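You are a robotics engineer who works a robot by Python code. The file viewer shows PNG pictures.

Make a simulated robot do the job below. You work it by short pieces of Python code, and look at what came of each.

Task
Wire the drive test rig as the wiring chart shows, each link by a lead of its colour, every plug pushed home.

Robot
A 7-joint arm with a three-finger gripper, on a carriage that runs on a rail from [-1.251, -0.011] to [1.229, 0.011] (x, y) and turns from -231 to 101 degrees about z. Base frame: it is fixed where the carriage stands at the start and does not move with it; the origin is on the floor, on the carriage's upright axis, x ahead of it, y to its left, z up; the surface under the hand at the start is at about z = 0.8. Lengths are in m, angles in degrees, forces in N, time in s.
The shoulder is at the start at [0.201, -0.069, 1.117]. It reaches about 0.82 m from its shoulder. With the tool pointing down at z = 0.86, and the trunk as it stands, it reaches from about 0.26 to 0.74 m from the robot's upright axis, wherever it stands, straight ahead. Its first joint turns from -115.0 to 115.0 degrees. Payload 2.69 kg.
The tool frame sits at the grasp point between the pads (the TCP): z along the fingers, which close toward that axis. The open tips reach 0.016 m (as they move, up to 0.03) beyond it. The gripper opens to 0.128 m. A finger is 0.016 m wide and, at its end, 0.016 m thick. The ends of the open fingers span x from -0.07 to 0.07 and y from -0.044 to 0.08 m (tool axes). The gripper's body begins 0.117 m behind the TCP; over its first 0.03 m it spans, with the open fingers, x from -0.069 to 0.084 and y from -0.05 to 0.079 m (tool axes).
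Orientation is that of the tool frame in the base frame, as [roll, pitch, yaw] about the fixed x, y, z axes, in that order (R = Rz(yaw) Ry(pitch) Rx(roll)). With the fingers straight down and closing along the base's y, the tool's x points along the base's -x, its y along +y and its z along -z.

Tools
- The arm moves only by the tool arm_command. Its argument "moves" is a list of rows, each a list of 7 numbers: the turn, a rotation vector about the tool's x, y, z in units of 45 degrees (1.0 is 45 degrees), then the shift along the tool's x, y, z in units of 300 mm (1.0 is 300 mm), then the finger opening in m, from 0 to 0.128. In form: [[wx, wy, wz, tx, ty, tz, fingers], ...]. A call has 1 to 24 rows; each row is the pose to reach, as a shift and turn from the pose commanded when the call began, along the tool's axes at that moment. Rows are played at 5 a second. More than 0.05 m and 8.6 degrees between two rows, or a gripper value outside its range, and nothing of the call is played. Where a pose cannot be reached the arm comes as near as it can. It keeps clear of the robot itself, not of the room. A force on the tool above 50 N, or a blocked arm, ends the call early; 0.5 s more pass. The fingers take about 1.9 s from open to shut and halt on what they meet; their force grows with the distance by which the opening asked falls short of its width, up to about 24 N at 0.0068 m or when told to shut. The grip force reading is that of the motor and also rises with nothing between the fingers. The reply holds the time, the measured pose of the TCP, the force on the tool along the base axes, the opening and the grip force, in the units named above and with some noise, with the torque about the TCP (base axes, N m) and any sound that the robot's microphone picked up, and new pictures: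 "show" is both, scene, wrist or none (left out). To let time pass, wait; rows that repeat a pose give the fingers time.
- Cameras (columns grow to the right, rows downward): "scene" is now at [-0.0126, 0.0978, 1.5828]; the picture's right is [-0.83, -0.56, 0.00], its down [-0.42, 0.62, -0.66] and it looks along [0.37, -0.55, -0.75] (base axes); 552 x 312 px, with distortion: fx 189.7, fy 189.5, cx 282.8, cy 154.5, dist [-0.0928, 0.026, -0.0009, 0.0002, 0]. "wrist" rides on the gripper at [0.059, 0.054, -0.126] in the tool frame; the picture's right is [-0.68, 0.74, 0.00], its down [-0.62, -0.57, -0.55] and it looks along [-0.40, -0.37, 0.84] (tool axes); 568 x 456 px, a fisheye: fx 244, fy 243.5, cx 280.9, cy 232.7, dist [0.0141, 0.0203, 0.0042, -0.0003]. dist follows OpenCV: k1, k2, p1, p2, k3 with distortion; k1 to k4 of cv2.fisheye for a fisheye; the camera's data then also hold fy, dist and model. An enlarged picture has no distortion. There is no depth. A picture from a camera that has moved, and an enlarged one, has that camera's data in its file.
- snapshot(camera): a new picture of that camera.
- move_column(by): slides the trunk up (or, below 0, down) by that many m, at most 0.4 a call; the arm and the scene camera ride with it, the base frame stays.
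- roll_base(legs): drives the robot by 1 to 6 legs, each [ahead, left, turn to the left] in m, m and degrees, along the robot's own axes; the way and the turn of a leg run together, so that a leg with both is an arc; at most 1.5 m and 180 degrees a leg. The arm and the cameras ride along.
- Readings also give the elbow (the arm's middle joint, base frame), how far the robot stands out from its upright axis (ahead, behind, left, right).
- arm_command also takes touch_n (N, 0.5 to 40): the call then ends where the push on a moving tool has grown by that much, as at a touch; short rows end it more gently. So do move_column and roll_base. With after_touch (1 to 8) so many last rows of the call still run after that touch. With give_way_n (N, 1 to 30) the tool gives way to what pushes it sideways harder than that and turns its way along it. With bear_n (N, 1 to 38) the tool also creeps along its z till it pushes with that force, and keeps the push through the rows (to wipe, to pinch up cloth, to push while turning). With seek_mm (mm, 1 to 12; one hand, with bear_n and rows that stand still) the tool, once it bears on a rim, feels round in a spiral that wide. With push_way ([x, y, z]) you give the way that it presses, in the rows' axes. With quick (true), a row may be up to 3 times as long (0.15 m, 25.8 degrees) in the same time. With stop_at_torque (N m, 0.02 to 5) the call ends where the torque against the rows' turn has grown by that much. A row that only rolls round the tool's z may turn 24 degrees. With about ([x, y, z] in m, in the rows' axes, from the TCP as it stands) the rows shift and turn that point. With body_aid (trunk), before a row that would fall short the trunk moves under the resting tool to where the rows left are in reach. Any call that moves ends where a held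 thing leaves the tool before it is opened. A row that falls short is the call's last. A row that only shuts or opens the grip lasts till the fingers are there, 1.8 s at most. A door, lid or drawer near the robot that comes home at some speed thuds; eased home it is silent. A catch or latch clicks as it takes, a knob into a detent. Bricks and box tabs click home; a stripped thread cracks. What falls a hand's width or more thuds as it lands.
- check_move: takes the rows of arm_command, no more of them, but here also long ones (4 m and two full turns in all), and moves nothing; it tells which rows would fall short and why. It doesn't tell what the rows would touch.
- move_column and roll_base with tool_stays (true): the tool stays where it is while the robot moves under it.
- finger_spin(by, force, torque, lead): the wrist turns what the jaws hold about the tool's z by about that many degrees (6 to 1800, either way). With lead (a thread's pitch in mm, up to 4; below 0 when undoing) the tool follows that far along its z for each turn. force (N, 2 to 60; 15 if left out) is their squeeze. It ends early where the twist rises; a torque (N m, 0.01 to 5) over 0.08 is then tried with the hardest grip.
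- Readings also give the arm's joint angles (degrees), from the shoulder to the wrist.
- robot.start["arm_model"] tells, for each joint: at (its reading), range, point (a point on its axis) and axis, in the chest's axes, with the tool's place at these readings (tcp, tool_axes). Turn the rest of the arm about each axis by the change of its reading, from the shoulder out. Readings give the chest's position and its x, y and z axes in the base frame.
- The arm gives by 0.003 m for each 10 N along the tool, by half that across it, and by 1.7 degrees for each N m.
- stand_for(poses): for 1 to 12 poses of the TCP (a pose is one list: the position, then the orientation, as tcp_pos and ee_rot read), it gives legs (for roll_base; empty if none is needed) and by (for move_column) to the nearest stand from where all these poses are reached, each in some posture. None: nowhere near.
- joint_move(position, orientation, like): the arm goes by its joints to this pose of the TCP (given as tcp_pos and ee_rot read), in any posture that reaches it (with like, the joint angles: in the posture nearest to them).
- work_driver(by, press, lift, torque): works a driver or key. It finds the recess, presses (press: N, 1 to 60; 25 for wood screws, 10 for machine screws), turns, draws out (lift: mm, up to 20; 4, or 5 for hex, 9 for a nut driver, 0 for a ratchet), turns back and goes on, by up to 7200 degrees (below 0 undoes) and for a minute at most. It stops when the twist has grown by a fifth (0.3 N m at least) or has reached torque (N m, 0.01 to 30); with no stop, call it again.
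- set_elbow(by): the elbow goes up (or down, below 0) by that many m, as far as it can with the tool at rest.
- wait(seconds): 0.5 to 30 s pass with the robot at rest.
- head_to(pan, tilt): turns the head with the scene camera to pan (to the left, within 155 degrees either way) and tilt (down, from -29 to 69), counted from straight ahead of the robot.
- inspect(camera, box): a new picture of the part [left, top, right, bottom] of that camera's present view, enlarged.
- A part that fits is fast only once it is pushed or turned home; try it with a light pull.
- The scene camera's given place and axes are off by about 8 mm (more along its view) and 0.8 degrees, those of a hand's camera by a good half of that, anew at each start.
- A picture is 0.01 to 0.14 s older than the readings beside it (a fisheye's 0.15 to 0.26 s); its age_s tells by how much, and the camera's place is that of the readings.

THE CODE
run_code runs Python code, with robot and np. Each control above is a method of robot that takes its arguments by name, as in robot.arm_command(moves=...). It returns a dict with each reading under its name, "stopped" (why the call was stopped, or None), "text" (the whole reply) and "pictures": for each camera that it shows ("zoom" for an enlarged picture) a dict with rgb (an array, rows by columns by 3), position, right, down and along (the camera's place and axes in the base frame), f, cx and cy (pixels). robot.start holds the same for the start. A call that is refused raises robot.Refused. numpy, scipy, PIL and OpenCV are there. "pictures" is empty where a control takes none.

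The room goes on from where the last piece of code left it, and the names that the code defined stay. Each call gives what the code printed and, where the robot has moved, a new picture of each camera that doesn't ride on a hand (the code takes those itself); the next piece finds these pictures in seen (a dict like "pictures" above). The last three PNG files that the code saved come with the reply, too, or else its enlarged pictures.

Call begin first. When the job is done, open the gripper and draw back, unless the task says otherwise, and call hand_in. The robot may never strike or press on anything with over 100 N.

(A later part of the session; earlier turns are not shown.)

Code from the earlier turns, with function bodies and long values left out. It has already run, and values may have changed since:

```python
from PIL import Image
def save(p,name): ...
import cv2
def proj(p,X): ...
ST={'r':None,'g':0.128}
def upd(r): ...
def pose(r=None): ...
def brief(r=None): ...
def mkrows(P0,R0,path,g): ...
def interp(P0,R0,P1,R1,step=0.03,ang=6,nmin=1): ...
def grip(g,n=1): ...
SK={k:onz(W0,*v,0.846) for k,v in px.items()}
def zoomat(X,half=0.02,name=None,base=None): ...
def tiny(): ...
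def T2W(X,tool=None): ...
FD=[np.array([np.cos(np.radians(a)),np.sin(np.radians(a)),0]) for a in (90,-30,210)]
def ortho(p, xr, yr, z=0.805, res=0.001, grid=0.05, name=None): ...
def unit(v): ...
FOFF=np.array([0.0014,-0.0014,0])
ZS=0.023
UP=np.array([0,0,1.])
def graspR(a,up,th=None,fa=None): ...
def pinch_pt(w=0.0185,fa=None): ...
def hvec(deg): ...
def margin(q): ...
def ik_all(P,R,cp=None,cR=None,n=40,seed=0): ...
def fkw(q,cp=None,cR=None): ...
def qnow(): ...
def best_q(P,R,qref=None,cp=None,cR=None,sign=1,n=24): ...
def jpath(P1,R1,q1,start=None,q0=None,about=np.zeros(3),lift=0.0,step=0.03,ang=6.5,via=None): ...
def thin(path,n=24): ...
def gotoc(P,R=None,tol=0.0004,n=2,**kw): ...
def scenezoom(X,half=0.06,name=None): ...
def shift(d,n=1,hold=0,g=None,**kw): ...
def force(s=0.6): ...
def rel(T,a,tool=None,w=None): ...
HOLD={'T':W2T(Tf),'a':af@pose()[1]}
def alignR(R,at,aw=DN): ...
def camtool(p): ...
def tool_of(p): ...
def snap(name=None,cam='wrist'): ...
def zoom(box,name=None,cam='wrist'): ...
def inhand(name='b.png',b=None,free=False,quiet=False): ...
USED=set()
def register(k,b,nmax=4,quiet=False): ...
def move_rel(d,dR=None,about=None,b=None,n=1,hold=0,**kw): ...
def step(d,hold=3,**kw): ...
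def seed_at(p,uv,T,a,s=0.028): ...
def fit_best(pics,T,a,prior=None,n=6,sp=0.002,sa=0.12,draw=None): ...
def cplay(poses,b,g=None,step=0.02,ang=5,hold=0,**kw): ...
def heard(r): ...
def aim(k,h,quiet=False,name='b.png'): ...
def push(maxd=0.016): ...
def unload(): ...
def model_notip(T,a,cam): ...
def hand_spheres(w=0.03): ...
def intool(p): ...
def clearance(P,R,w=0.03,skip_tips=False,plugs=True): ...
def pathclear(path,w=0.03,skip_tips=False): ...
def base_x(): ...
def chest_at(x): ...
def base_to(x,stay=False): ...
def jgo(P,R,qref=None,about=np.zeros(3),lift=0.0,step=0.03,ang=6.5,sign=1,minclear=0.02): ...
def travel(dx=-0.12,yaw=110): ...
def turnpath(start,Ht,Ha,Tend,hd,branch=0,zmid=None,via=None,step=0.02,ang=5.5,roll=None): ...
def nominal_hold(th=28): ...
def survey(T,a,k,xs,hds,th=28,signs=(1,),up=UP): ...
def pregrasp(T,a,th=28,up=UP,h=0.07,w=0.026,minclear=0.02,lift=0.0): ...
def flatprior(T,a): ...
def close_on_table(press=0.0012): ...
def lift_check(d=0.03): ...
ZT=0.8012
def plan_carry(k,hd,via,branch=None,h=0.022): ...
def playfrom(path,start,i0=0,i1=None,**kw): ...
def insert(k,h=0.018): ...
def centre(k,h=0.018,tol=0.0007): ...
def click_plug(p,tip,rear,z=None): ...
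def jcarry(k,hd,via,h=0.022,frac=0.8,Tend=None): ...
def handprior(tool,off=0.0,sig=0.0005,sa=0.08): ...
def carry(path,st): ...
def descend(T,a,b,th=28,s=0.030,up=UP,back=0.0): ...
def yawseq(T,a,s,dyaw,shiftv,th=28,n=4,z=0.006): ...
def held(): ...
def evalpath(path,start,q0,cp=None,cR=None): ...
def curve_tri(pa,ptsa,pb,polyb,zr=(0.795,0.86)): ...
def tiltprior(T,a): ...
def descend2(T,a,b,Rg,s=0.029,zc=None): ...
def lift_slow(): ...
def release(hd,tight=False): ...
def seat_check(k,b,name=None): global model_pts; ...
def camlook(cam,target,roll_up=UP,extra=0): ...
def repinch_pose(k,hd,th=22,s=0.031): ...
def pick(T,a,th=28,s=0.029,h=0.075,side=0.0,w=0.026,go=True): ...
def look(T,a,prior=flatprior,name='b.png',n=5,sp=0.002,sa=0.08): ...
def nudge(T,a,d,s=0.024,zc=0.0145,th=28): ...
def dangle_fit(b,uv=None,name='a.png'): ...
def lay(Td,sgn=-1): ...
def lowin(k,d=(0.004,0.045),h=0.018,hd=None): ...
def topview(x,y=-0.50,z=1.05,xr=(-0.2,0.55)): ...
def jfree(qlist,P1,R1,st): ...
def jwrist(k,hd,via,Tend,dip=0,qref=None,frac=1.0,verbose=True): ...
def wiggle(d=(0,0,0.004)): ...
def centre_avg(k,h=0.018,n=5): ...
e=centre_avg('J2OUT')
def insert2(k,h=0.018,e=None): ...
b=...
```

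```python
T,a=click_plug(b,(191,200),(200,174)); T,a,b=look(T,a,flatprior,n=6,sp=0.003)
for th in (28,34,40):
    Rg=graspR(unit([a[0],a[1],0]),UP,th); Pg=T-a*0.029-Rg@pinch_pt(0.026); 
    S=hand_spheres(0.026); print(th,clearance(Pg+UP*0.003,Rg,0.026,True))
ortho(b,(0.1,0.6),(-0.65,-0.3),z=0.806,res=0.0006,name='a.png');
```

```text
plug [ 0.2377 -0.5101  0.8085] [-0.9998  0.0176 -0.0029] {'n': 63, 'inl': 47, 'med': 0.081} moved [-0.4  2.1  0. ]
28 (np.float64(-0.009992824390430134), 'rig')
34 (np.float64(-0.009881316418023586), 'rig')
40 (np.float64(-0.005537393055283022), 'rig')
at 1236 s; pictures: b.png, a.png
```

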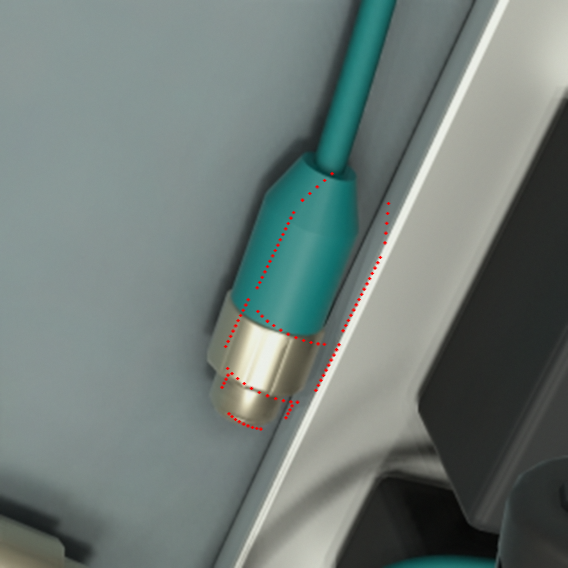

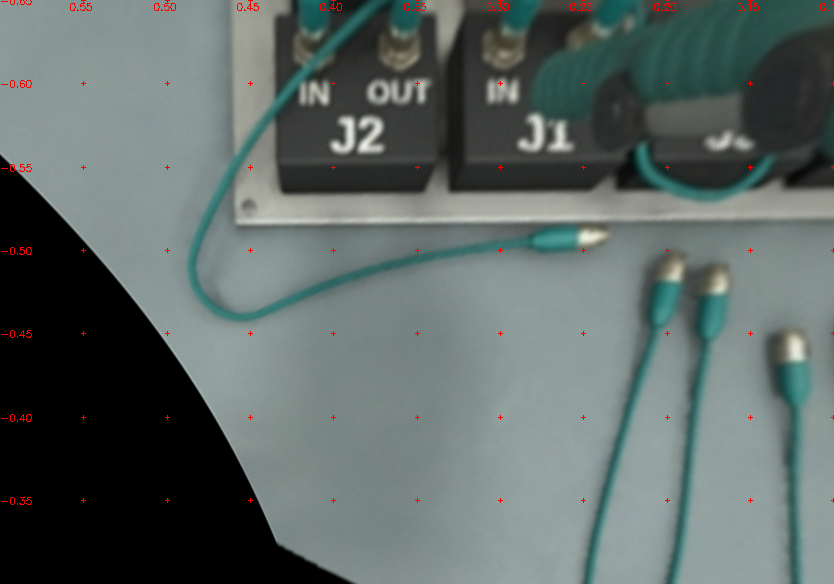

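```python
bA=b
C=np.array([0.36,-0.491,ZT+0.003]); ac=unit([-0.97,-0.22,0])
for th in (35,45,55,65):
    Rg=graspR(ac,UP,th); Pg=C+[0,0,0.006]-Rg@pinch_pt(0.02); q=best_q(Pg+UP*0.06,Rg)
    print(th,clearance(Pg,Rg,0.02,True),None if q is None else (np.round(q),margin(q)))
```

```text
35 (np.float64(0.025887854795959456), 'rig') (array([ -72.,  102.,   75.,   88., -137.,   52.,   -1.]), np.float64(27.316410627019792))
45 (np.float64(0.025472483286550083), 'rig') (array([ -53.,   88.,   66.,  102., -139.,   42.,    5.]), np.float64(25.04672734139359))
55 (np.float64(0.026358006383403108), 'rig') (array([ -28.,   64.,   58.,  115., -141.,   34.,   11.]), np.float64(23.078967757777747))
65 (np.float64(0.027648677003127866), 'rig') (array([  -3.,   37.,   52.,  122., -132.,   24.,   11.]), np.float64(13.688664434535013))
at 1236 s; pictures: none, as the robot has not moved
```

```python
move_rel([0,0.04,0.05],n=3)
grip(0.02)
base_to(0.53)
for th in (35,45,55):
    Rg=graspR(ac,UP,th); Pg=C+[0,0,0.006]-Rg@pinch_pt(0.02); q=best_q(Pg+UP*0.06,Rg,qref=np.array([12,-15,75,115,-104,70,22.]))
    print(th,clearance(Pg,Rg,0.02,True),None if q is None else (np.round(q),margin(q)))
Rg=graspR(ac,UP,45); Pg=C+[0,0,0.006]-Rg@pinch_pt(0.02)
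jgo(Pg+[0,0.02,0.09],Rg,qref=np.array([12,-15,75,115,-104,70,22.]),lift=0.03); force(0.6); brief()
bB=snap('b.png'); save(bA,'c.png'); ortho(bB,(0.1,0.6),(-0.65,-0.3),z=0.806,res=0.0006,name='a.png');
```

```text
base [0.529, 0.0064, -91.2] None
35 (np.float64(0.025887854795959456), 'rig') (array([  18.,  -47.,   71.,  122., -101.,   62.,   29.]), np.float64(24.77371147694994))
45 (np.float64(0.025472483286550083), 'rig') (array([ 33., -61.,  63., 121., -94.,  51.,  22.]), np.float64(25.628466780725248))
55 (np.float64(0.026358006383403108), 'rig') (array([ 43., -64.,  56., 121., -89.,  41.,  15.]), np.float64(26.019436242272107))
jgo n 21 q [ -33.   42.   56.  137. -140.   60.   29.] err 0.0 margin 10 clear (np.float64(0.066), 'rig', 20) ymin -0.468
t 1245.3 p [0.3698, -0.4683, 0.9209] e [-153.5, -38.0, 153.7] F [-0.6, -0.5, -0.4] T [-0.01, 0.01, 0.01] w 0.0201 0.2 q [-31.2, 39.7, 55.8, 137.7, -139.4, 60.2, 29.6] stop: None
at 1245 s; pictures: scene, b.png, c.png, a.png
```

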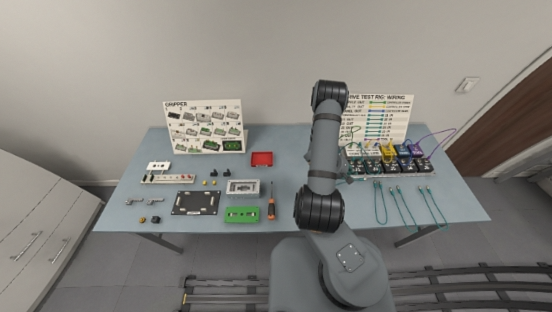

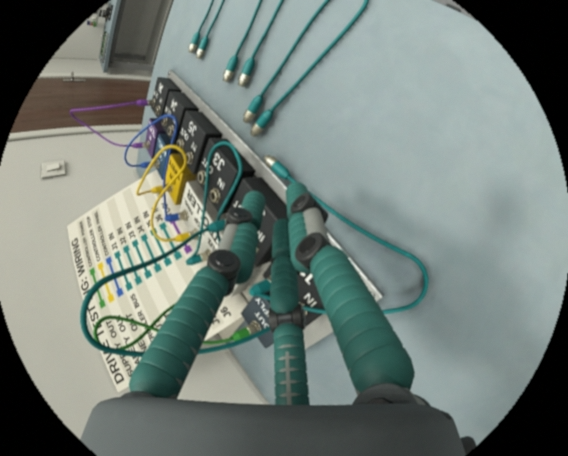

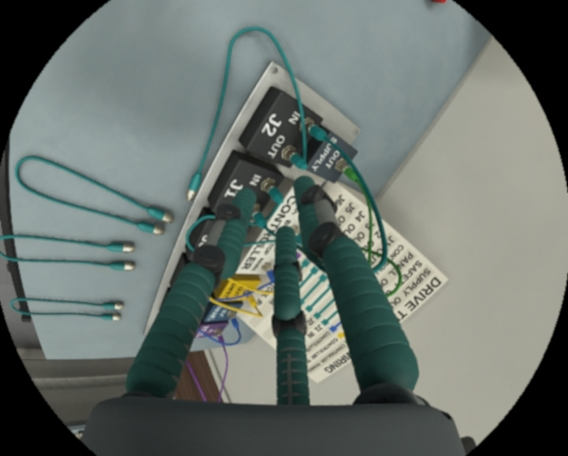

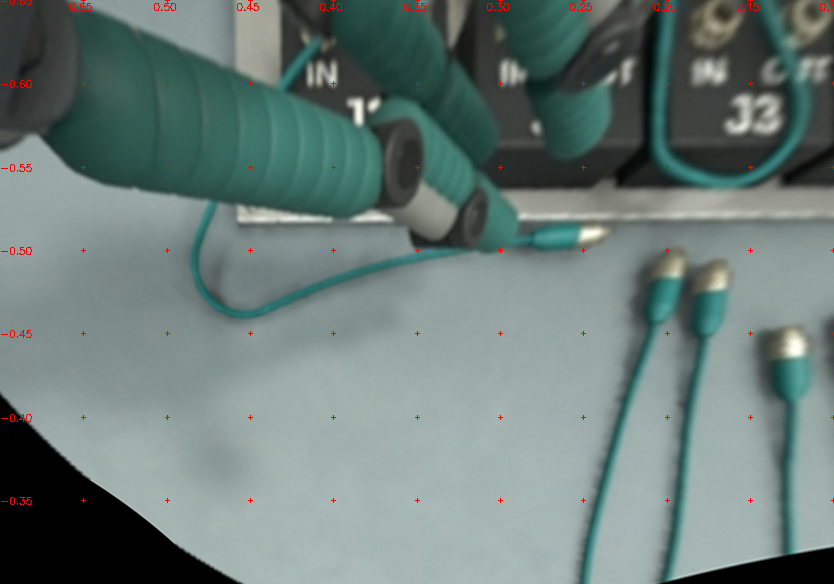

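```python
C=np.array([0.378,-0.4875,ZT+0.009]); ac=unit([-0.95,-0.30,0]); Rg=graspR(ac,UP,45)
b=snap(); Pg=C-Rg@pinch_pt(0.02)
cplay([(Pg+UP*0.04,Rg),(Pg+UP*0.016,Rg)],b,step=0.015,touch_n=6)
r=move_rel([0,0,-0.020],n=13,touch_n=3.5); print(r['stopped']); force(0.5); brief()
b=snap('a.png'); zoomat(C,0.035,'b.png',b); print(T2W(pinch_pt(0.02),b['tool']))
```

```text
stopped in row 13: the force on the tool changed by as much as was asked; the commanded pose now lies on the row's line, as far along as the tool got
t 1252.5 p [0.3887, -0.4849, 0.832] e [-153.2, -37.5, 158.0] F [-0.2, -1.0, -0.5] T [0.01, 0.02, -0.01] w 0.0201 0.0 q [-34.5, 41.5, 75.3, 124.6, -147.7, 65.7, 34.1] stop: None
[ 0.3786 -0.4878  0.8109]
at 1253 s; pictures: scene, a.png, b.png
```

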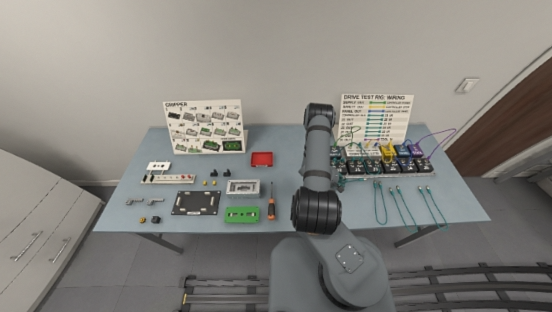

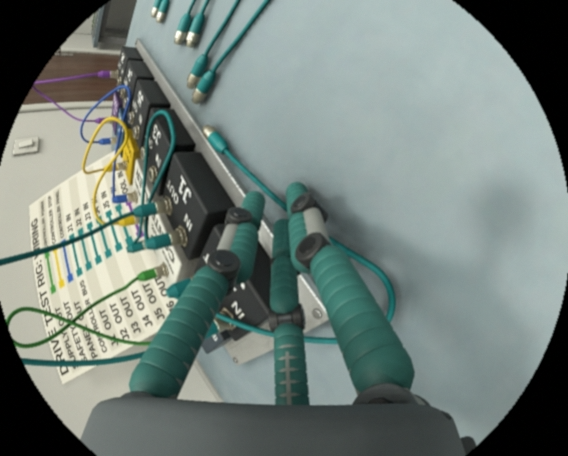

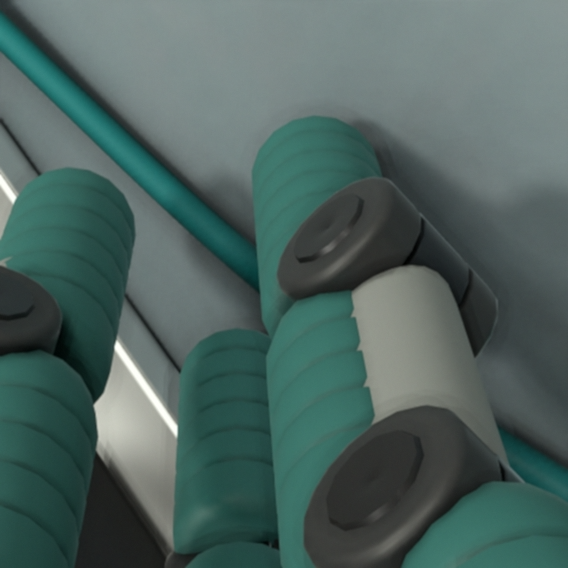

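```python
shift([0,0,-0.0012],hold=1)
r=shift([0,0,-0.0015],g=0.012,hold=2); print(r['force'])
r=shift([0,0,-0.001],g=0.0,hold=4); print('closed',r['gripper_width'],r['gripper_force'],r['force'])
r=shift([0,0,0.004],n=3); print(r['gripper_width'],r['force'])
if r['gripper_width']>0.003:
    r=move_rel([0.02,0.05,0.002],n=12); print(r['gripper_width'],r['force'],r['stopped'])
force(0.5); brief(); b=snap('b.png'); ortho(b,(0.1,0.6),(-0.65,-0.3),z=0.806,res=0.0006,name='a.png');
```

```text
[1.4, -0.1, 1.6]
closed 0.0022 24.1 [0.4, 0.3, -0.1]
0.0022 [0.2, -0.3, -0.8]
t 1256.2 p [0.388, -0.4834, 0.8328] e [-153.0, -37.7, 157.9] F [-0.2, 0.7, 0.2] T [0.02, 0.0, 0.03] w 0.0022 24.0 q [-34.5, 41.5, 75.3, 124.9, -147.8, 66.0, 34.3] stop: None
at 1256 s; pictures: scene, b.png, a.png
```

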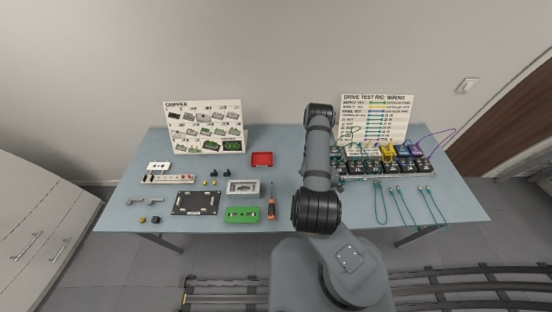

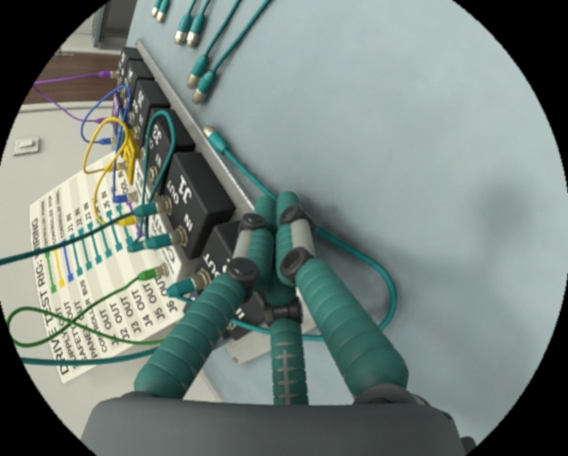

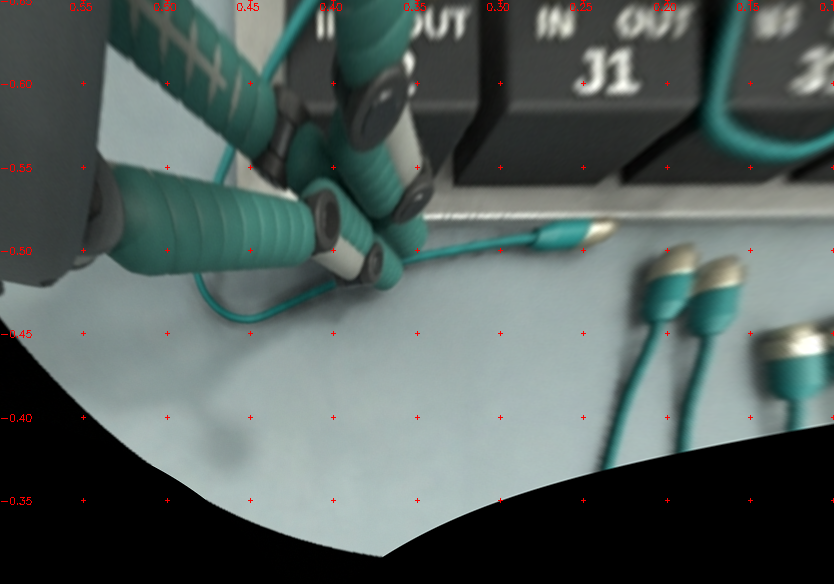

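```python
grip(0.02); force(0.5)
r=move_rel([0,0,-0.006],n=6,touch_n=3.5); print(r['stopped'] and 'touch',r['force'])
def press_to(F=5.0,g=None):
    for i in range(4):
        f,_=force(0.5)
        if f[2]>F-1.2: break
        shift([0,0,-min(0.002,(F-f[2])*0.0004)],hold=1)
    return f
print(press_to())
r=shift([0,0,-0.001],g=0.014,hold=2); print(press_to(),r['gripper_width'])
r=shift([0,0,-0.001],g=0.0095,hold=2); print(press_to(6),r['gripper_width'])
r=shift([0,0,-0.001],g=0.0,hold=4); print('closed',r['gripper_width'],r['gripper_force'],r['force'])
r=shift([0,0,0.005],n=4); print(r['gripper_width'],r['force'])
b=snap('b.png'); zoomat(C,0.035,'a.png',b); brief()
```

```text
touch [0.1, -0.1, 0.3]
[2.1 0.9 5. ]
[-0.7  0.4  4. ] 0.0131
[1.5 2.3 5.1] 0.0079
closed 0.0027 16.4 [0.1, 3.3, 5.0]
0.0033 [-0.8, -0.3, 0.4]
t 1266.1 p [0.3882, -0.4836, 0.8311] e [-153.3, -37.5, 158.1] F [-0.8, -0.3, 0.4] T [0.02, -0.07, -0.02] w 0.0033 16.7 q [-34.4, 41.4, 75.7, 124.6, -148.1, 65.9, 34.4] stop: None
at 1266 s; pictures: scene, b.png, a.png
```

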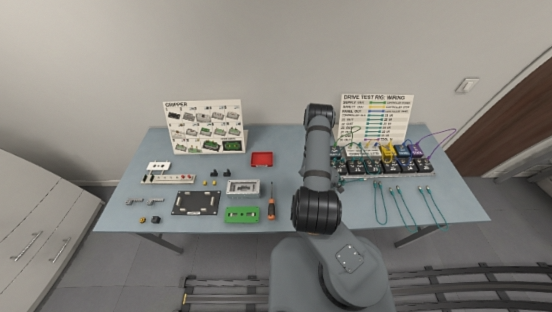

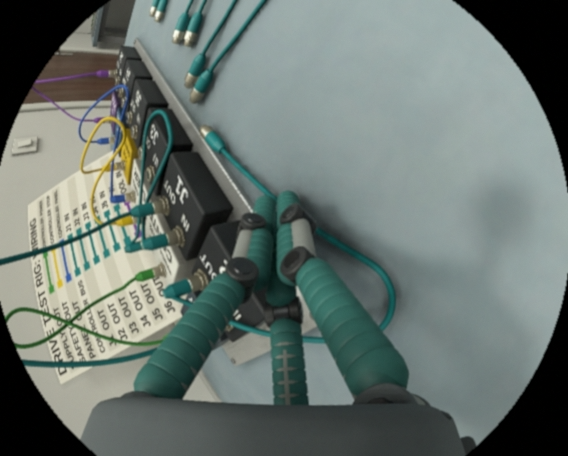

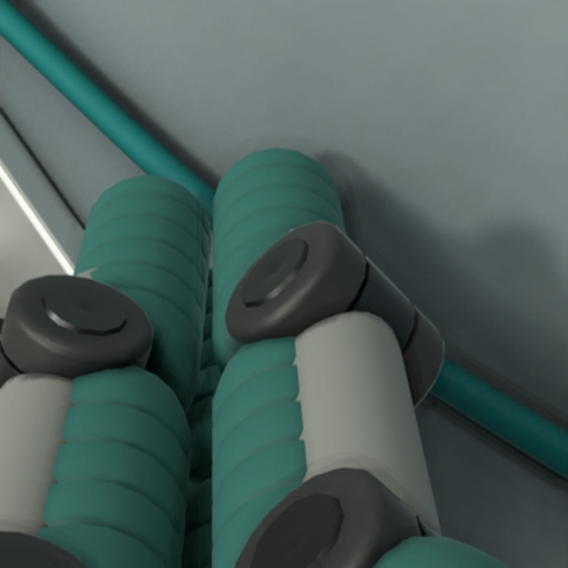

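```python
r=move_rel([0.01,0.03,0.0],n=10); print(r['gripper_width'],r['force'],r['stopped'])
force(0.5); brief(); b=snap('b.png'); ortho(b,(0.1,0.6),(-0.65,-0.3),z=0.806,res=0.0006,name='a.png');
```

```text
0.0033 [-0.9, -0.5, -0.4] None
t 1269.1 p [0.3983, -0.4525, 0.8307] e [-153.2, -37.7, 158.2] F [-0.1, 0.3, -0.6] T [0.0, -0.02, 0.02] w 0.0033 16.4 q [-36.4, 43.0, 77.3, 130.1, -152.8, 71.5, 38.9] stop: None
at 1269 s; pictures: scene, b.png, a.png
```

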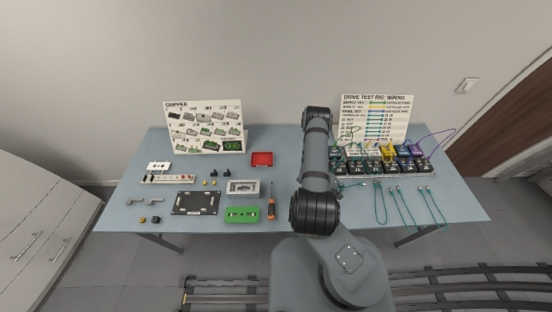

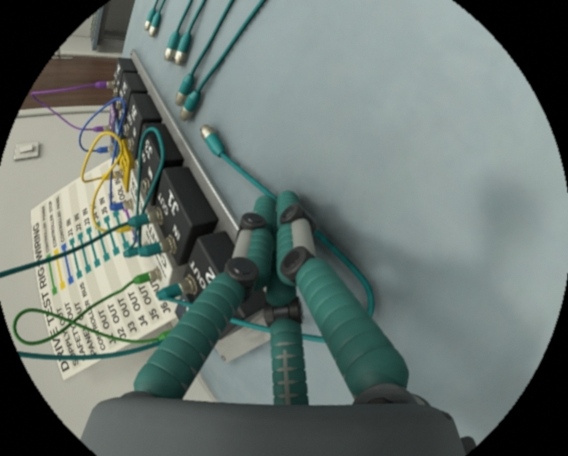

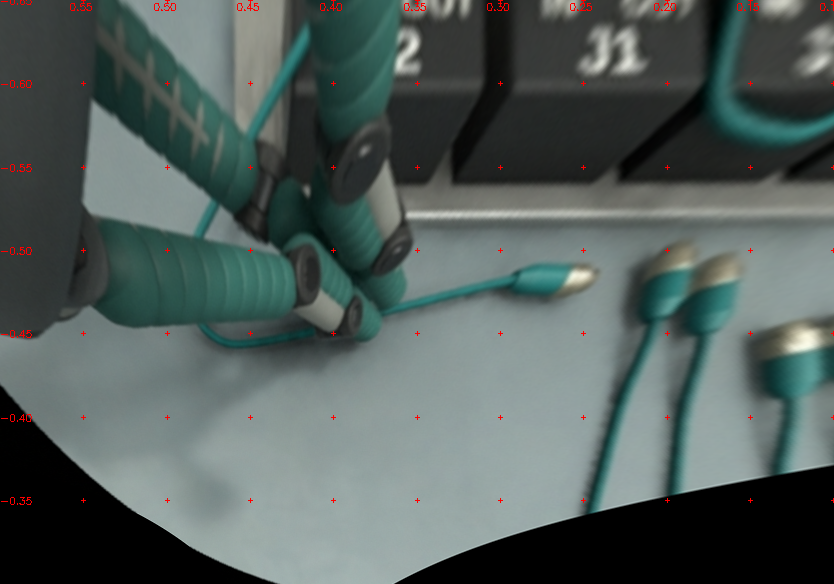

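```python
r=move_rel([0.012,0.022,0.0],n=8); print(r['gripper_width'],r['force'],r['stopped'])
grip(0.026); move_rel([0,-0.005,0.07],n=6); force(0.5); brief()
b=snap('b.png'); ortho(b,(0.1,0.6),(-0.65,-0.3),z=0.806,res=0.0006,name='a.png');
```

```text
0.0033 [0.0, 0.2, -0.5] None
t 1274.6 p [0.4109, -0.4369, 0.9006] e [-153.3, -37.7, 158.0] F [-0.5, -0.7, 0.4] T [0.02, 0.0, -0.01] w 0.0261 0.1 q [-41.7, 48.2, 64.2, 141.5, -151.6, 70.1, 38.0] stop: None
at 1275 s; pictures: scene, b.png, a.png
```

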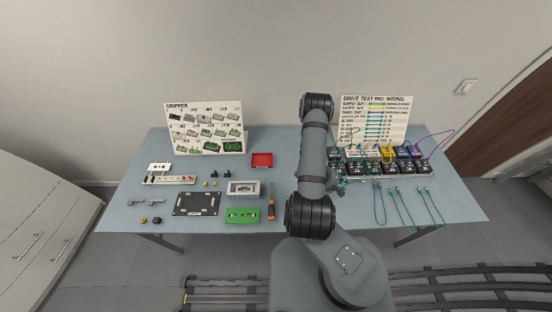

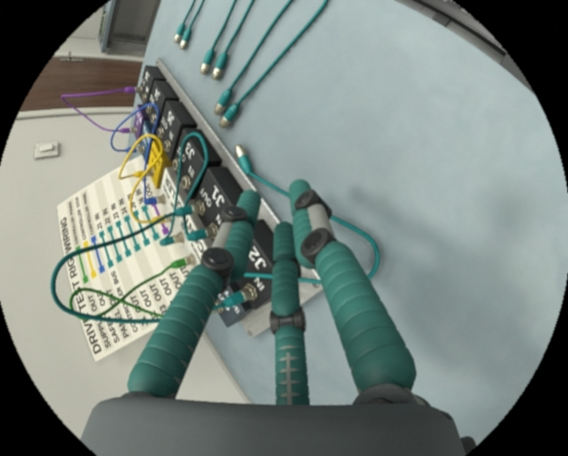

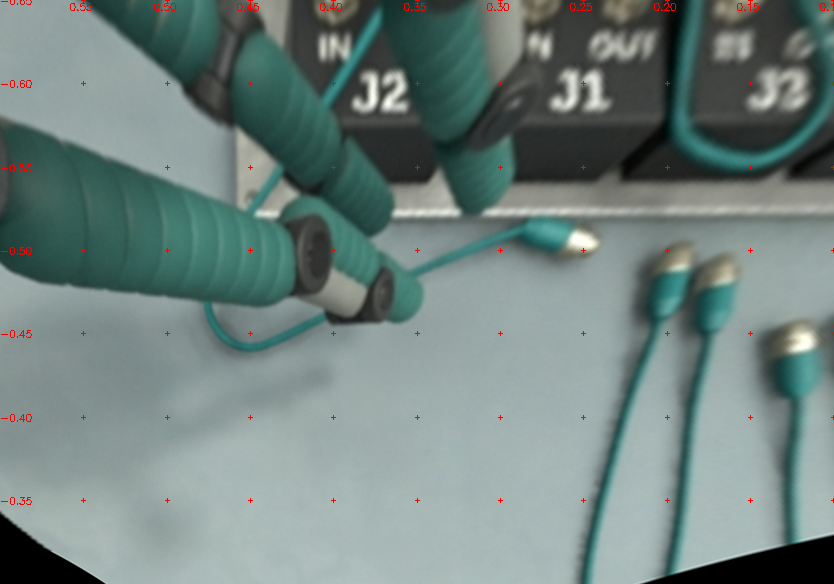

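```python
T,a=click_plug(b,(239,146),(249,171)); T,a,b=look(T,a,flatprior,n=8,sp=0.003)
print(ZS)
def clear_full(P,R,w):
    S=hand_spheres(w); C_=S[:,:3]@R.T+P; r=S[:,3]
    def box(lo,hi):
        d=np.maximum(np.maximum(np.array(lo)-C_,C_-np.array(hi)),0); v=np.linalg.norm(d,axis=1)-r; return round(v.min()*1e3,1),int(v.argmin())
    return box([-0.146,-0.716,0.8],[0.436,-0.537,0.842])
for hdg in (-170,-160,-150,-140):
  for th in (28,36,45):
    Rg=graspR(hvec(hdg),UP,th); w=0.028
    Cc=T-a*0.028; Cc[2]=ZT+0.0135; Pg=Cc-Rg@pinch_pt(w)
    tips=[T2W(FOFF+f*(w/2+0.008)+[0,0,0.023],(Pg,Rg)) for f in FD]
    print(hdg,th,clear_full(Pg,Rg,w),np.round(tips[2],3),np.round(tips[0],3))
```

```text
plug [ 0.2479 -0.4997  0.8082] [-0.9642  0.265  -0.0058] {'n': 99, 'inl': 97, 'med': 0.019} moved [ 0.4 -2.8 -0.3]
0.023
-170 28 (np.float64(1.7), 18) [ 0.278 -0.526  0.815] [ 0.272 -0.488  0.815]
-170 36 (np.float64(1.3), 18) [ 0.278 -0.526  0.815] [ 0.272 -0.488  0.815]
-170 45 (np.float64(0.8), 18) [ 0.278 -0.526  0.815] [ 0.272 -0.488  0.815]
-160 28 (np.float64(3.5), 16) [ 0.281 -0.525  0.815] [ 0.268 -0.489  0.815]
-160 36 (np.float64(3.5), 16) [ 0.281 -0.525  0.815] [ 0.268 -0.489  0.815]
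-160 45 (np.float64(3.5), 16) [ 0.281 -0.525  0.815] [ 0.268 -0.489  0.815]
-150 28 (np.float64(4.9), 16) [ 0.284 -0.524  0.815] [ 0.265 -0.491  0.815]
-150 36 (np.float64(4.9), 16) [ 0.284 -0.524  0.815] [ 0.265 -0.491  0.815]
-150 45 (np.float64(4.9), 16) [ 0.284 -0.524  0.815] [ 0.265 -0.491  0.815]
-140 28 (np.float64(6.8), 16) [ 0.287 -0.522  0.815] [ 0.263 -0.492  0.815]
-140 36 (np.float64(6.8), 16) [ 0.287 -0.522  0.815] [ 0.263 -0.492  0.815]
-140 45 (np.float64(6.4), 8) [ 0.287 -0.522  0.815] [ 0.263 -0.492  0.815]
at 1275 s; pictures: b.png
```

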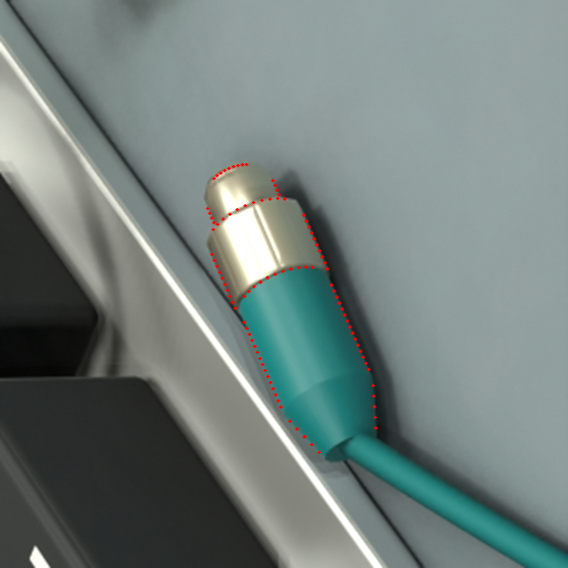

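```python
T3=(T.copy(),a.copy())
grip(0.028); w=0.028
Rg=graspR(hvec(-160),UP,28); Cc=T-a*0.028; Cc[2]=ZT+0.0135; Pg=Cc-Rg@pinch_pt(w)
print(np.round(best_q(Pg,Rg)))
base_to(0.60,stay=True)
jgo(Pg+[0,0.004,0.07],Rg); force(0.6); brief()
T,a,b=look(T,a,flatprior,n=6,sp=0.002); save(b,'a.png')
```

```text
[   1.   -3.   92.  117. -146.   89.   32.]
base [0.5936, 0.0061, -91.1] None
jgo n 5 q [ -60.   96.   78.   97. -164.   67.    8.] err 0.0052 margin 0 clear (np.float64(0.034), 'rig', 4) ymin -0.497
not played
t 1280.1 p [0.4118, -0.4368, 0.901] e [-153.3, -37.7, 158.0] F [0.6, 0.9, 0.5] T [0.03, -0.02, -0.01] w 0.028 0.0 q [-40.1, 64.3, 64.5, 137.0, -163.9, 72.1, 28.0] stop: None
plug [ 0.2479 -0.4996  0.8085] [-0.9641  0.2654 -0.005 ] {'n': 99, 'inl': 94, 'med': 0.021} moved [-0.   0.1  0.3]
at 1280 s; pictures: scene, b.png, a.png
```

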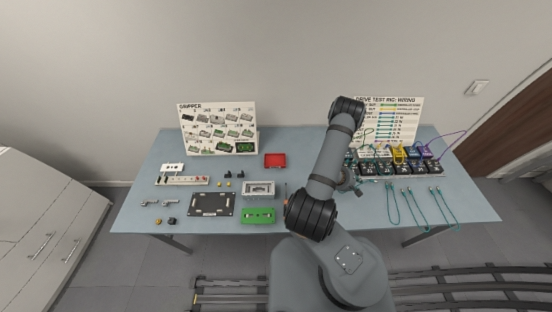

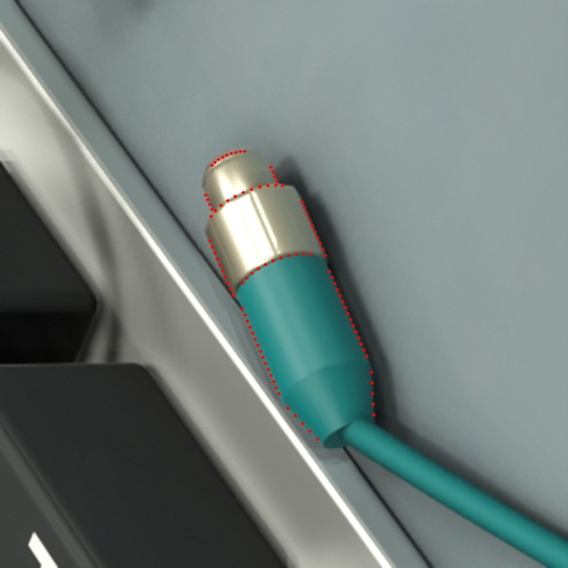

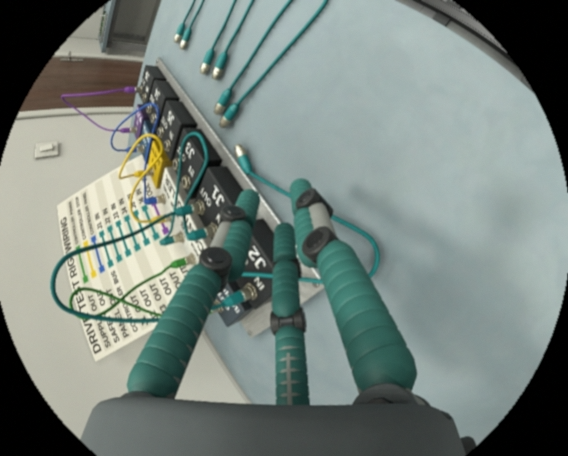

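```python
move_rel([0,-0.03,0.04],n=3)
base_to(0.36,stay=True); brief()
q=qnow(); path=interp(*pose(),Pg+[0,0.004,0.07],Rg)+interp(Pg+[0,0.004,0.07],Rg,Pg,Rg); m,qs=evalpath(path,pose(),q); print(m,np.round(qs[-1]))
```

```text
base [0.367, 0.0047, -91.1] None
t 1286.9 p [0.4132, -0.467, 0.941] e [-153.3, -37.7, 158.5] F [0.9, 0.3, 0.1] T [0.02, -0.01, 0.02] w 0.028 0.1 q [-57.0, 33.5, 53.0, 127.5, -99.7, 52.4, 17.1] stop: None
19 [ -47.   36.   89.  108. -130.   78.   26.]
at 1287 s; pictures: scene
```

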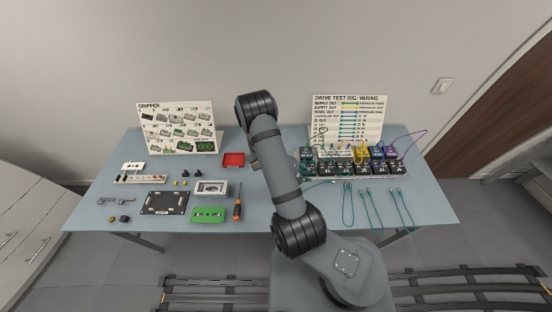

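```python
b=snap(); cplay([(Pg+[0,0.004,0.065],Rg)],b); force(0.6); brief()
T,a,b=look(T,a,flatprior,n=6,sp=0.002); save(b,'a.png')
# draw the box's lower front edge and the plate edge as I believe them to be
z=zoomat([0.28,-0.522,0.808],0.045,None,b); im=z['rgb'].copy()
for y_,z_,col in ((-0.537,0.805,(255,0,0)),(-0.537,0.841,(255,255,0)),(-0.517,0.805,(0,0,255))):
    for x_ in np.arange(0.22,0.34,0.003):
        u,v=proj(z,np.array([x_,y_+ (x_-0.2)*0.011,z_]))[0]; cv2.circle(im,(int(u),int(v)),1,col,-1)
Image.fromarray(im).save('c.png')
```

```text
t 1289.3 p [0.2905, -0.497, 0.8999] e [-137.0, -49.5, 149.4] F [-0.4, -0.8, 0.1] T [0.0, 0.03, -0.03] w 0.028 0.0 q [-46.8, 35.7, 75.3, 122.0, -130.4, 77.9, 26.9] stop: None
plug [ 0.2465 -0.4983  0.8066] [-0.9658  0.2581 -0.0252] {'n': 101, 'inl': 98, 'med': 0.031} moved [-1.3  1.3 -1.9]
at 1289 s; pictures: scene, b.png, a.png, c.png
```

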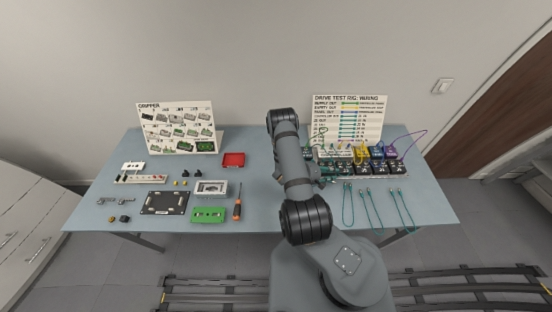

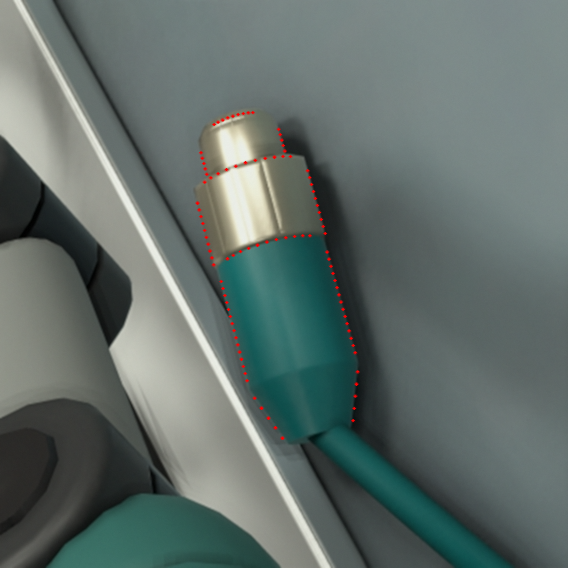

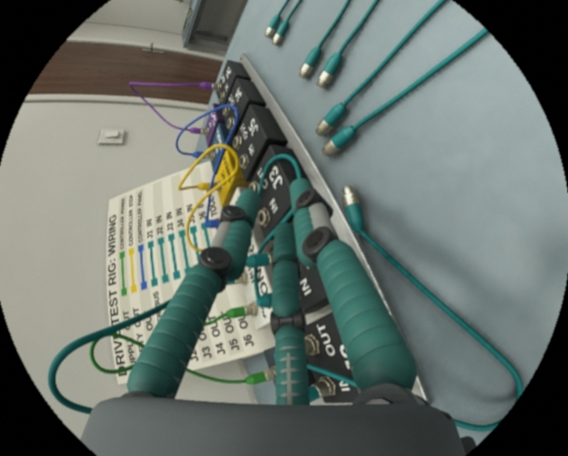

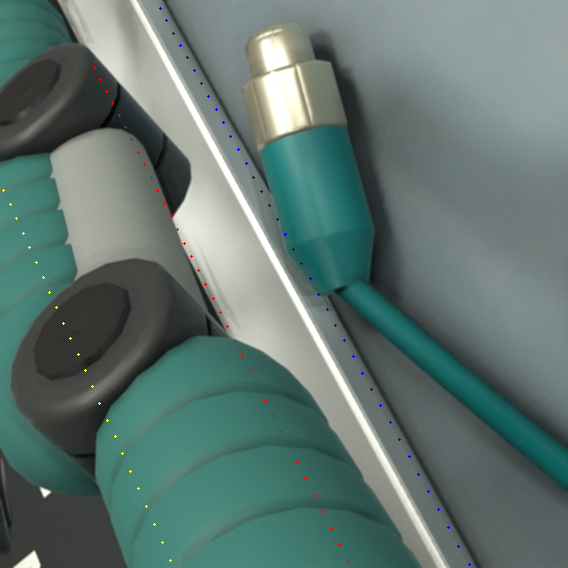

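```python
Cc=T-a*0.028; Cc[2]=ZT+0.0145; Pg=Cc-Rg@pinch_pt(w)
r=cplay([(Pg+UP*0.04,Rg),(Pg+UP*0.012,Rg)],b,step=0.006,touch_n=3); force(0.5); brief()
if not r['stopped']:
    r=move_rel([0,0,-0.012],n=10,touch_n=3); print(r['stopped']); force(0.5); brief()
b=snap('a.png'); zoomat(Cc,0.04,'b.png',b); print(T2W(pinch_pt(w),b['tool']))
```

```text
STOPPED stopped in row 8: the force on the tool changed by as much as was aske
t 1292.2 p [0.2896, -0.4998, 0.8624] e [-136.7, -50.0, 149.2] F [0.1, 2.1, -0.6] T [0.04, 0.01, -0.02] w 0.0276 0.0 q [-45.8, 34.0, 83.1, 114.5, -129.8, 78.2, 26.9] stop: None
[ 0.2759 -0.5071  0.8429]
at 1292 s; pictures: scene, a.png, b.png
```

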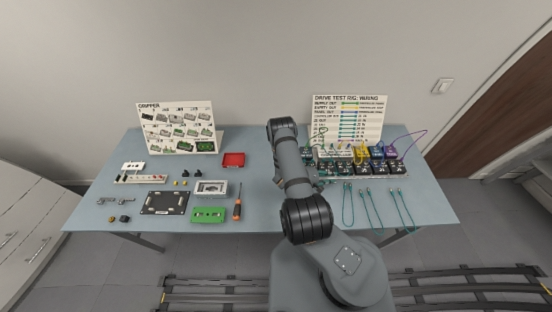

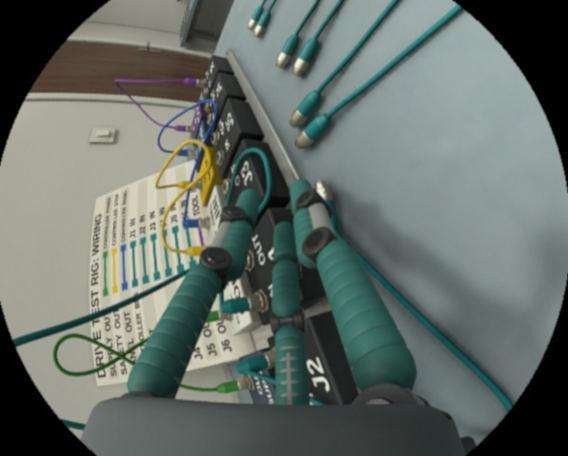

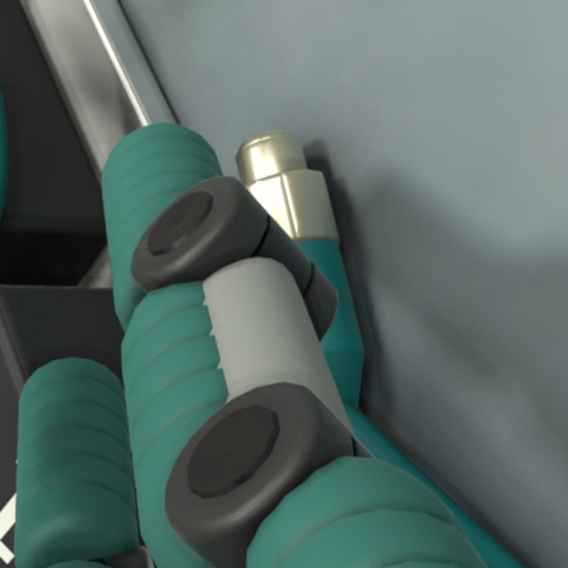

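```python
move_rel([0,0.0025,0.001]); print(force(0.5)[0])
r=move_rel([0,0,-0.029],n=20,touch_n=3); print(r['stopped']); force(0.5); brief()
b=snap('a.png'); zoomat(Cc,0.04,'b.png',b); print(T2W(pinch_pt(w),b['tool']))
```

```text
[ 0.5  0.1 -0.1]
stopped in row 20: the force on the tool changed by as much as was asked; the commanded pose now lies on the row's line, as far along as the tool got
t 1298.1 p [0.289, -0.4976, 0.8391] e [-136.4, -49.8, 149.1] F [0.5, -1.5, 0.3] T [0.03, -0.06, -0.01] w 0.028 0.0 q [-45.2, 33.1, 88.1, 110.3, -130.0, 78.5, 27.6] stop: None
[ 0.274  -0.5038  0.8195]
at 1298 s; pictures: scene, a.png, b.png
```

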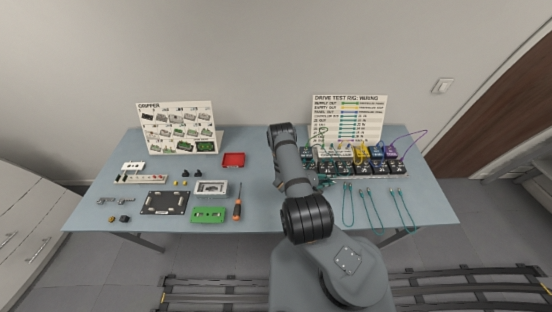

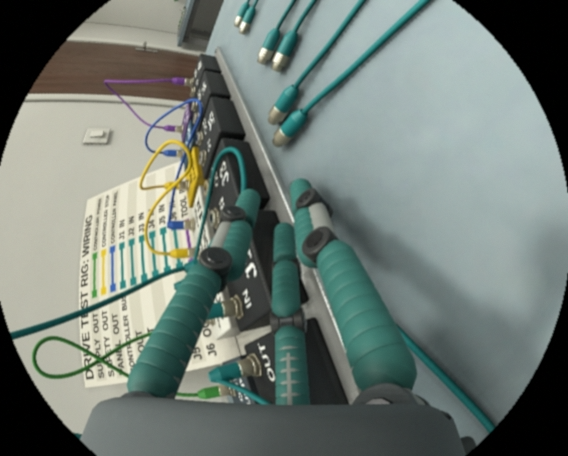

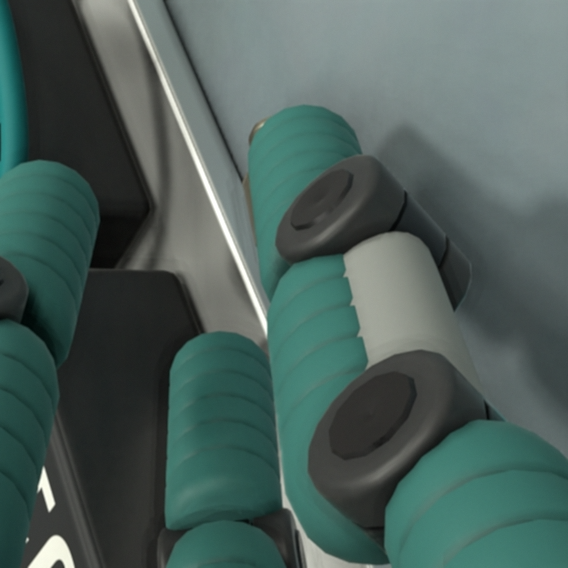

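```python
r=move_rel([0.002,0.007,0.0],n=6,touch_n=5); print(r['stopped'] and 'touch',r['force'])
r=move_rel([0.002,0.008,-0.002],n=6,touch_n=5); print(r['stopped'] and 'touch',r['force'])
force(0.5); brief()
b=snap('a.png'); zoomat(T2W(pinch_pt(w),b['tool']),0.04,'b.png',b); print(T2W(pinch_pt(w),b['tool']))
```

```text
None [0.6, -0.5, 0.2]
touch [-0.5, -0.8, 2.7]
t 1301.6 p [0.2917, -0.4898, 0.8397] e [-136.2, -50.0, 148.9] F [-1.1, -0.7, 3.2] T [-0.08, 0.01, -0.01] w 0.0277 0.0 q [-45.9, 33.0, 88.4, 111.4, -129.9, 79.0, 29.1] stop: None
[ 0.2773 -0.4958  0.8184]
at 1302 s; pictures: scene, a.png, b.png
```

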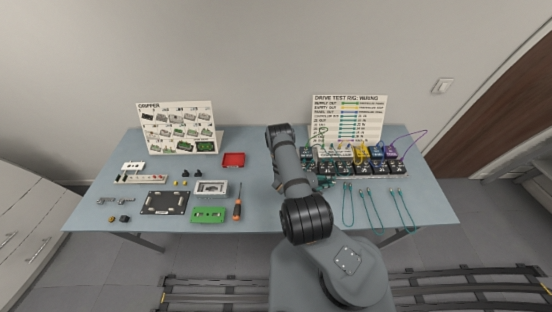

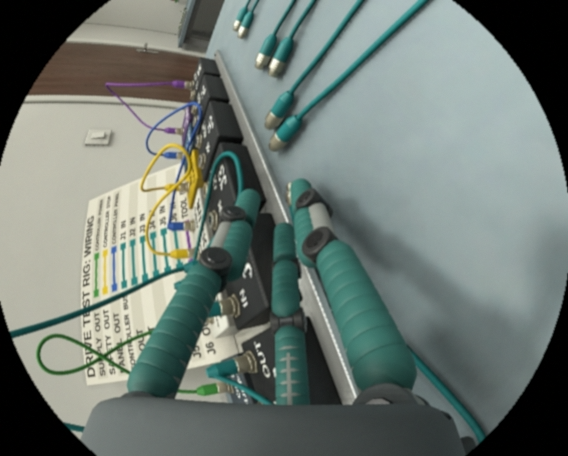

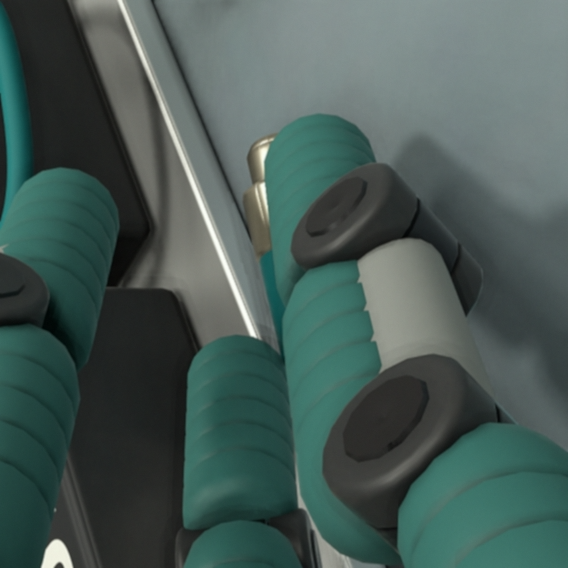

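```python
r=move_rel([0.0,0.001,0.0012]); print(r['force'])
r=move_rel([0.003,0.012,0.0],n=8,touch_n=6); print(r['stopped'] and 'touch',r['force'])
force(0.5); brief()
b=snap('a.png'); zoomat(T2W(pinch_pt(w),b['tool']),0.04,'b.png',b); print(T2W(pinch_pt(w),b['tool']))
```

```text
[0.7, -1.3, 2.5]
None [0.1, -1.2, 1.7]
t 1304.6 p [0.2951, -0.4752, 0.8397] e [-136.5, -50.0, 149.0] F [0.4, -0.6, 0.6] T [-0.04, 0.01, -0.02] w 0.0277 0.1 q [-46.9, 33.2, 88.6, 114.1, -130.6, 79.6, 31.9] stop: None
[ 0.2806 -0.482   0.8193]
at 1305 s; pictures: scene, a.png, b.png
```

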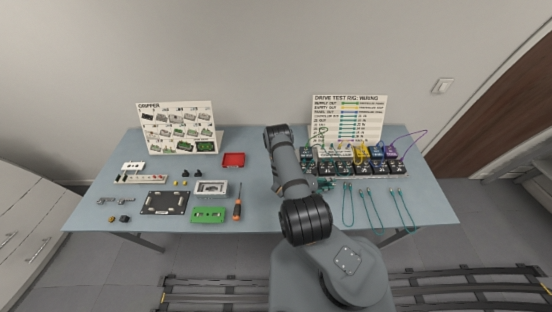

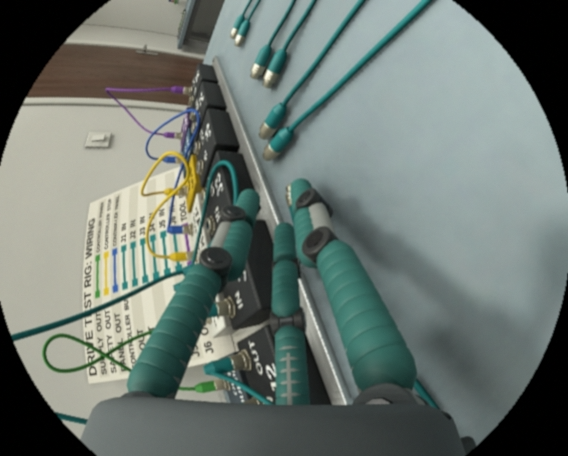

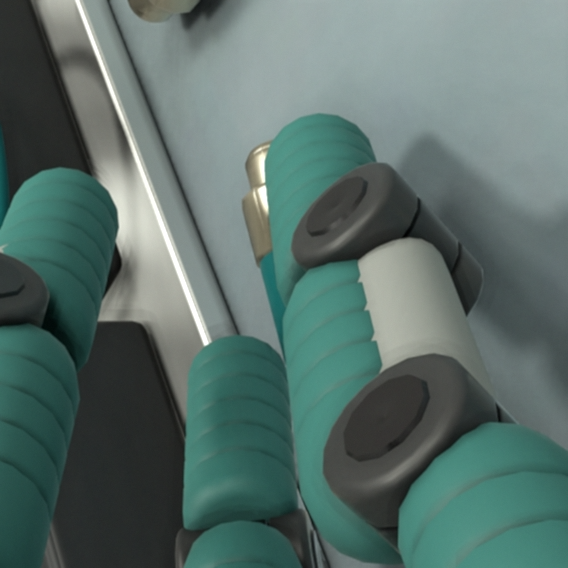

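```python
r=move_rel([0.002,0.012,-0.004],n=8,touch_n=6); print(r['stopped'] and 'touch',r['force'])
r=move_rel([0.002,0.012,-0.0035],n=8,touch_n=6); print(r['stopped'] and 'touch',r['force'])
force(0.5); brief()
b=snap('a.png'); Cp=T2W(pinch_pt(w),b['tool']); z=zoomat(Cp,0.035,'c.png',b); print(Cp)
a0=hvec(168); T0=np.array([Cp[0],Cp[1]-0.001,ZT+0.0073])+a0*0.029
T,a,inf=fit_best([z],T0,a0,flatprior,n=12,sp=0.003,sa=0.2,draw='b.png'); print(T,a,inf,rel(T,a,b['tool']))
```

```text
touch [0.1, 1.2, -0.3]
None [-0.3, 0.5, -0.1]
t 1308.4 p [0.2961, -0.462, 0.8362] e [-136.5, -50.2, 149.0] F [0.3, 0.8, -0.6] T [0.02, -0.02, 0.03] w 0.0281 0.1 q [-47.7, 33.1, 90.2, 115.3, -131.0, 80.3, 34.4] stop: None
[ 0.283  -0.4681  0.8159]
[ 0.251  -0.4745  0.8089] [-0.9953 -0.0967  0.0055] {'n': 48, 'inl': 47, 'med': 0.033} pinch 32.4 mm from tip, axis offset (A,side,z) [-5.9 -3.2  4.1] mm, theta 27.8, side angle 14.5
at 1308 s; pictures: scene, a.png, c.png, b.png
```

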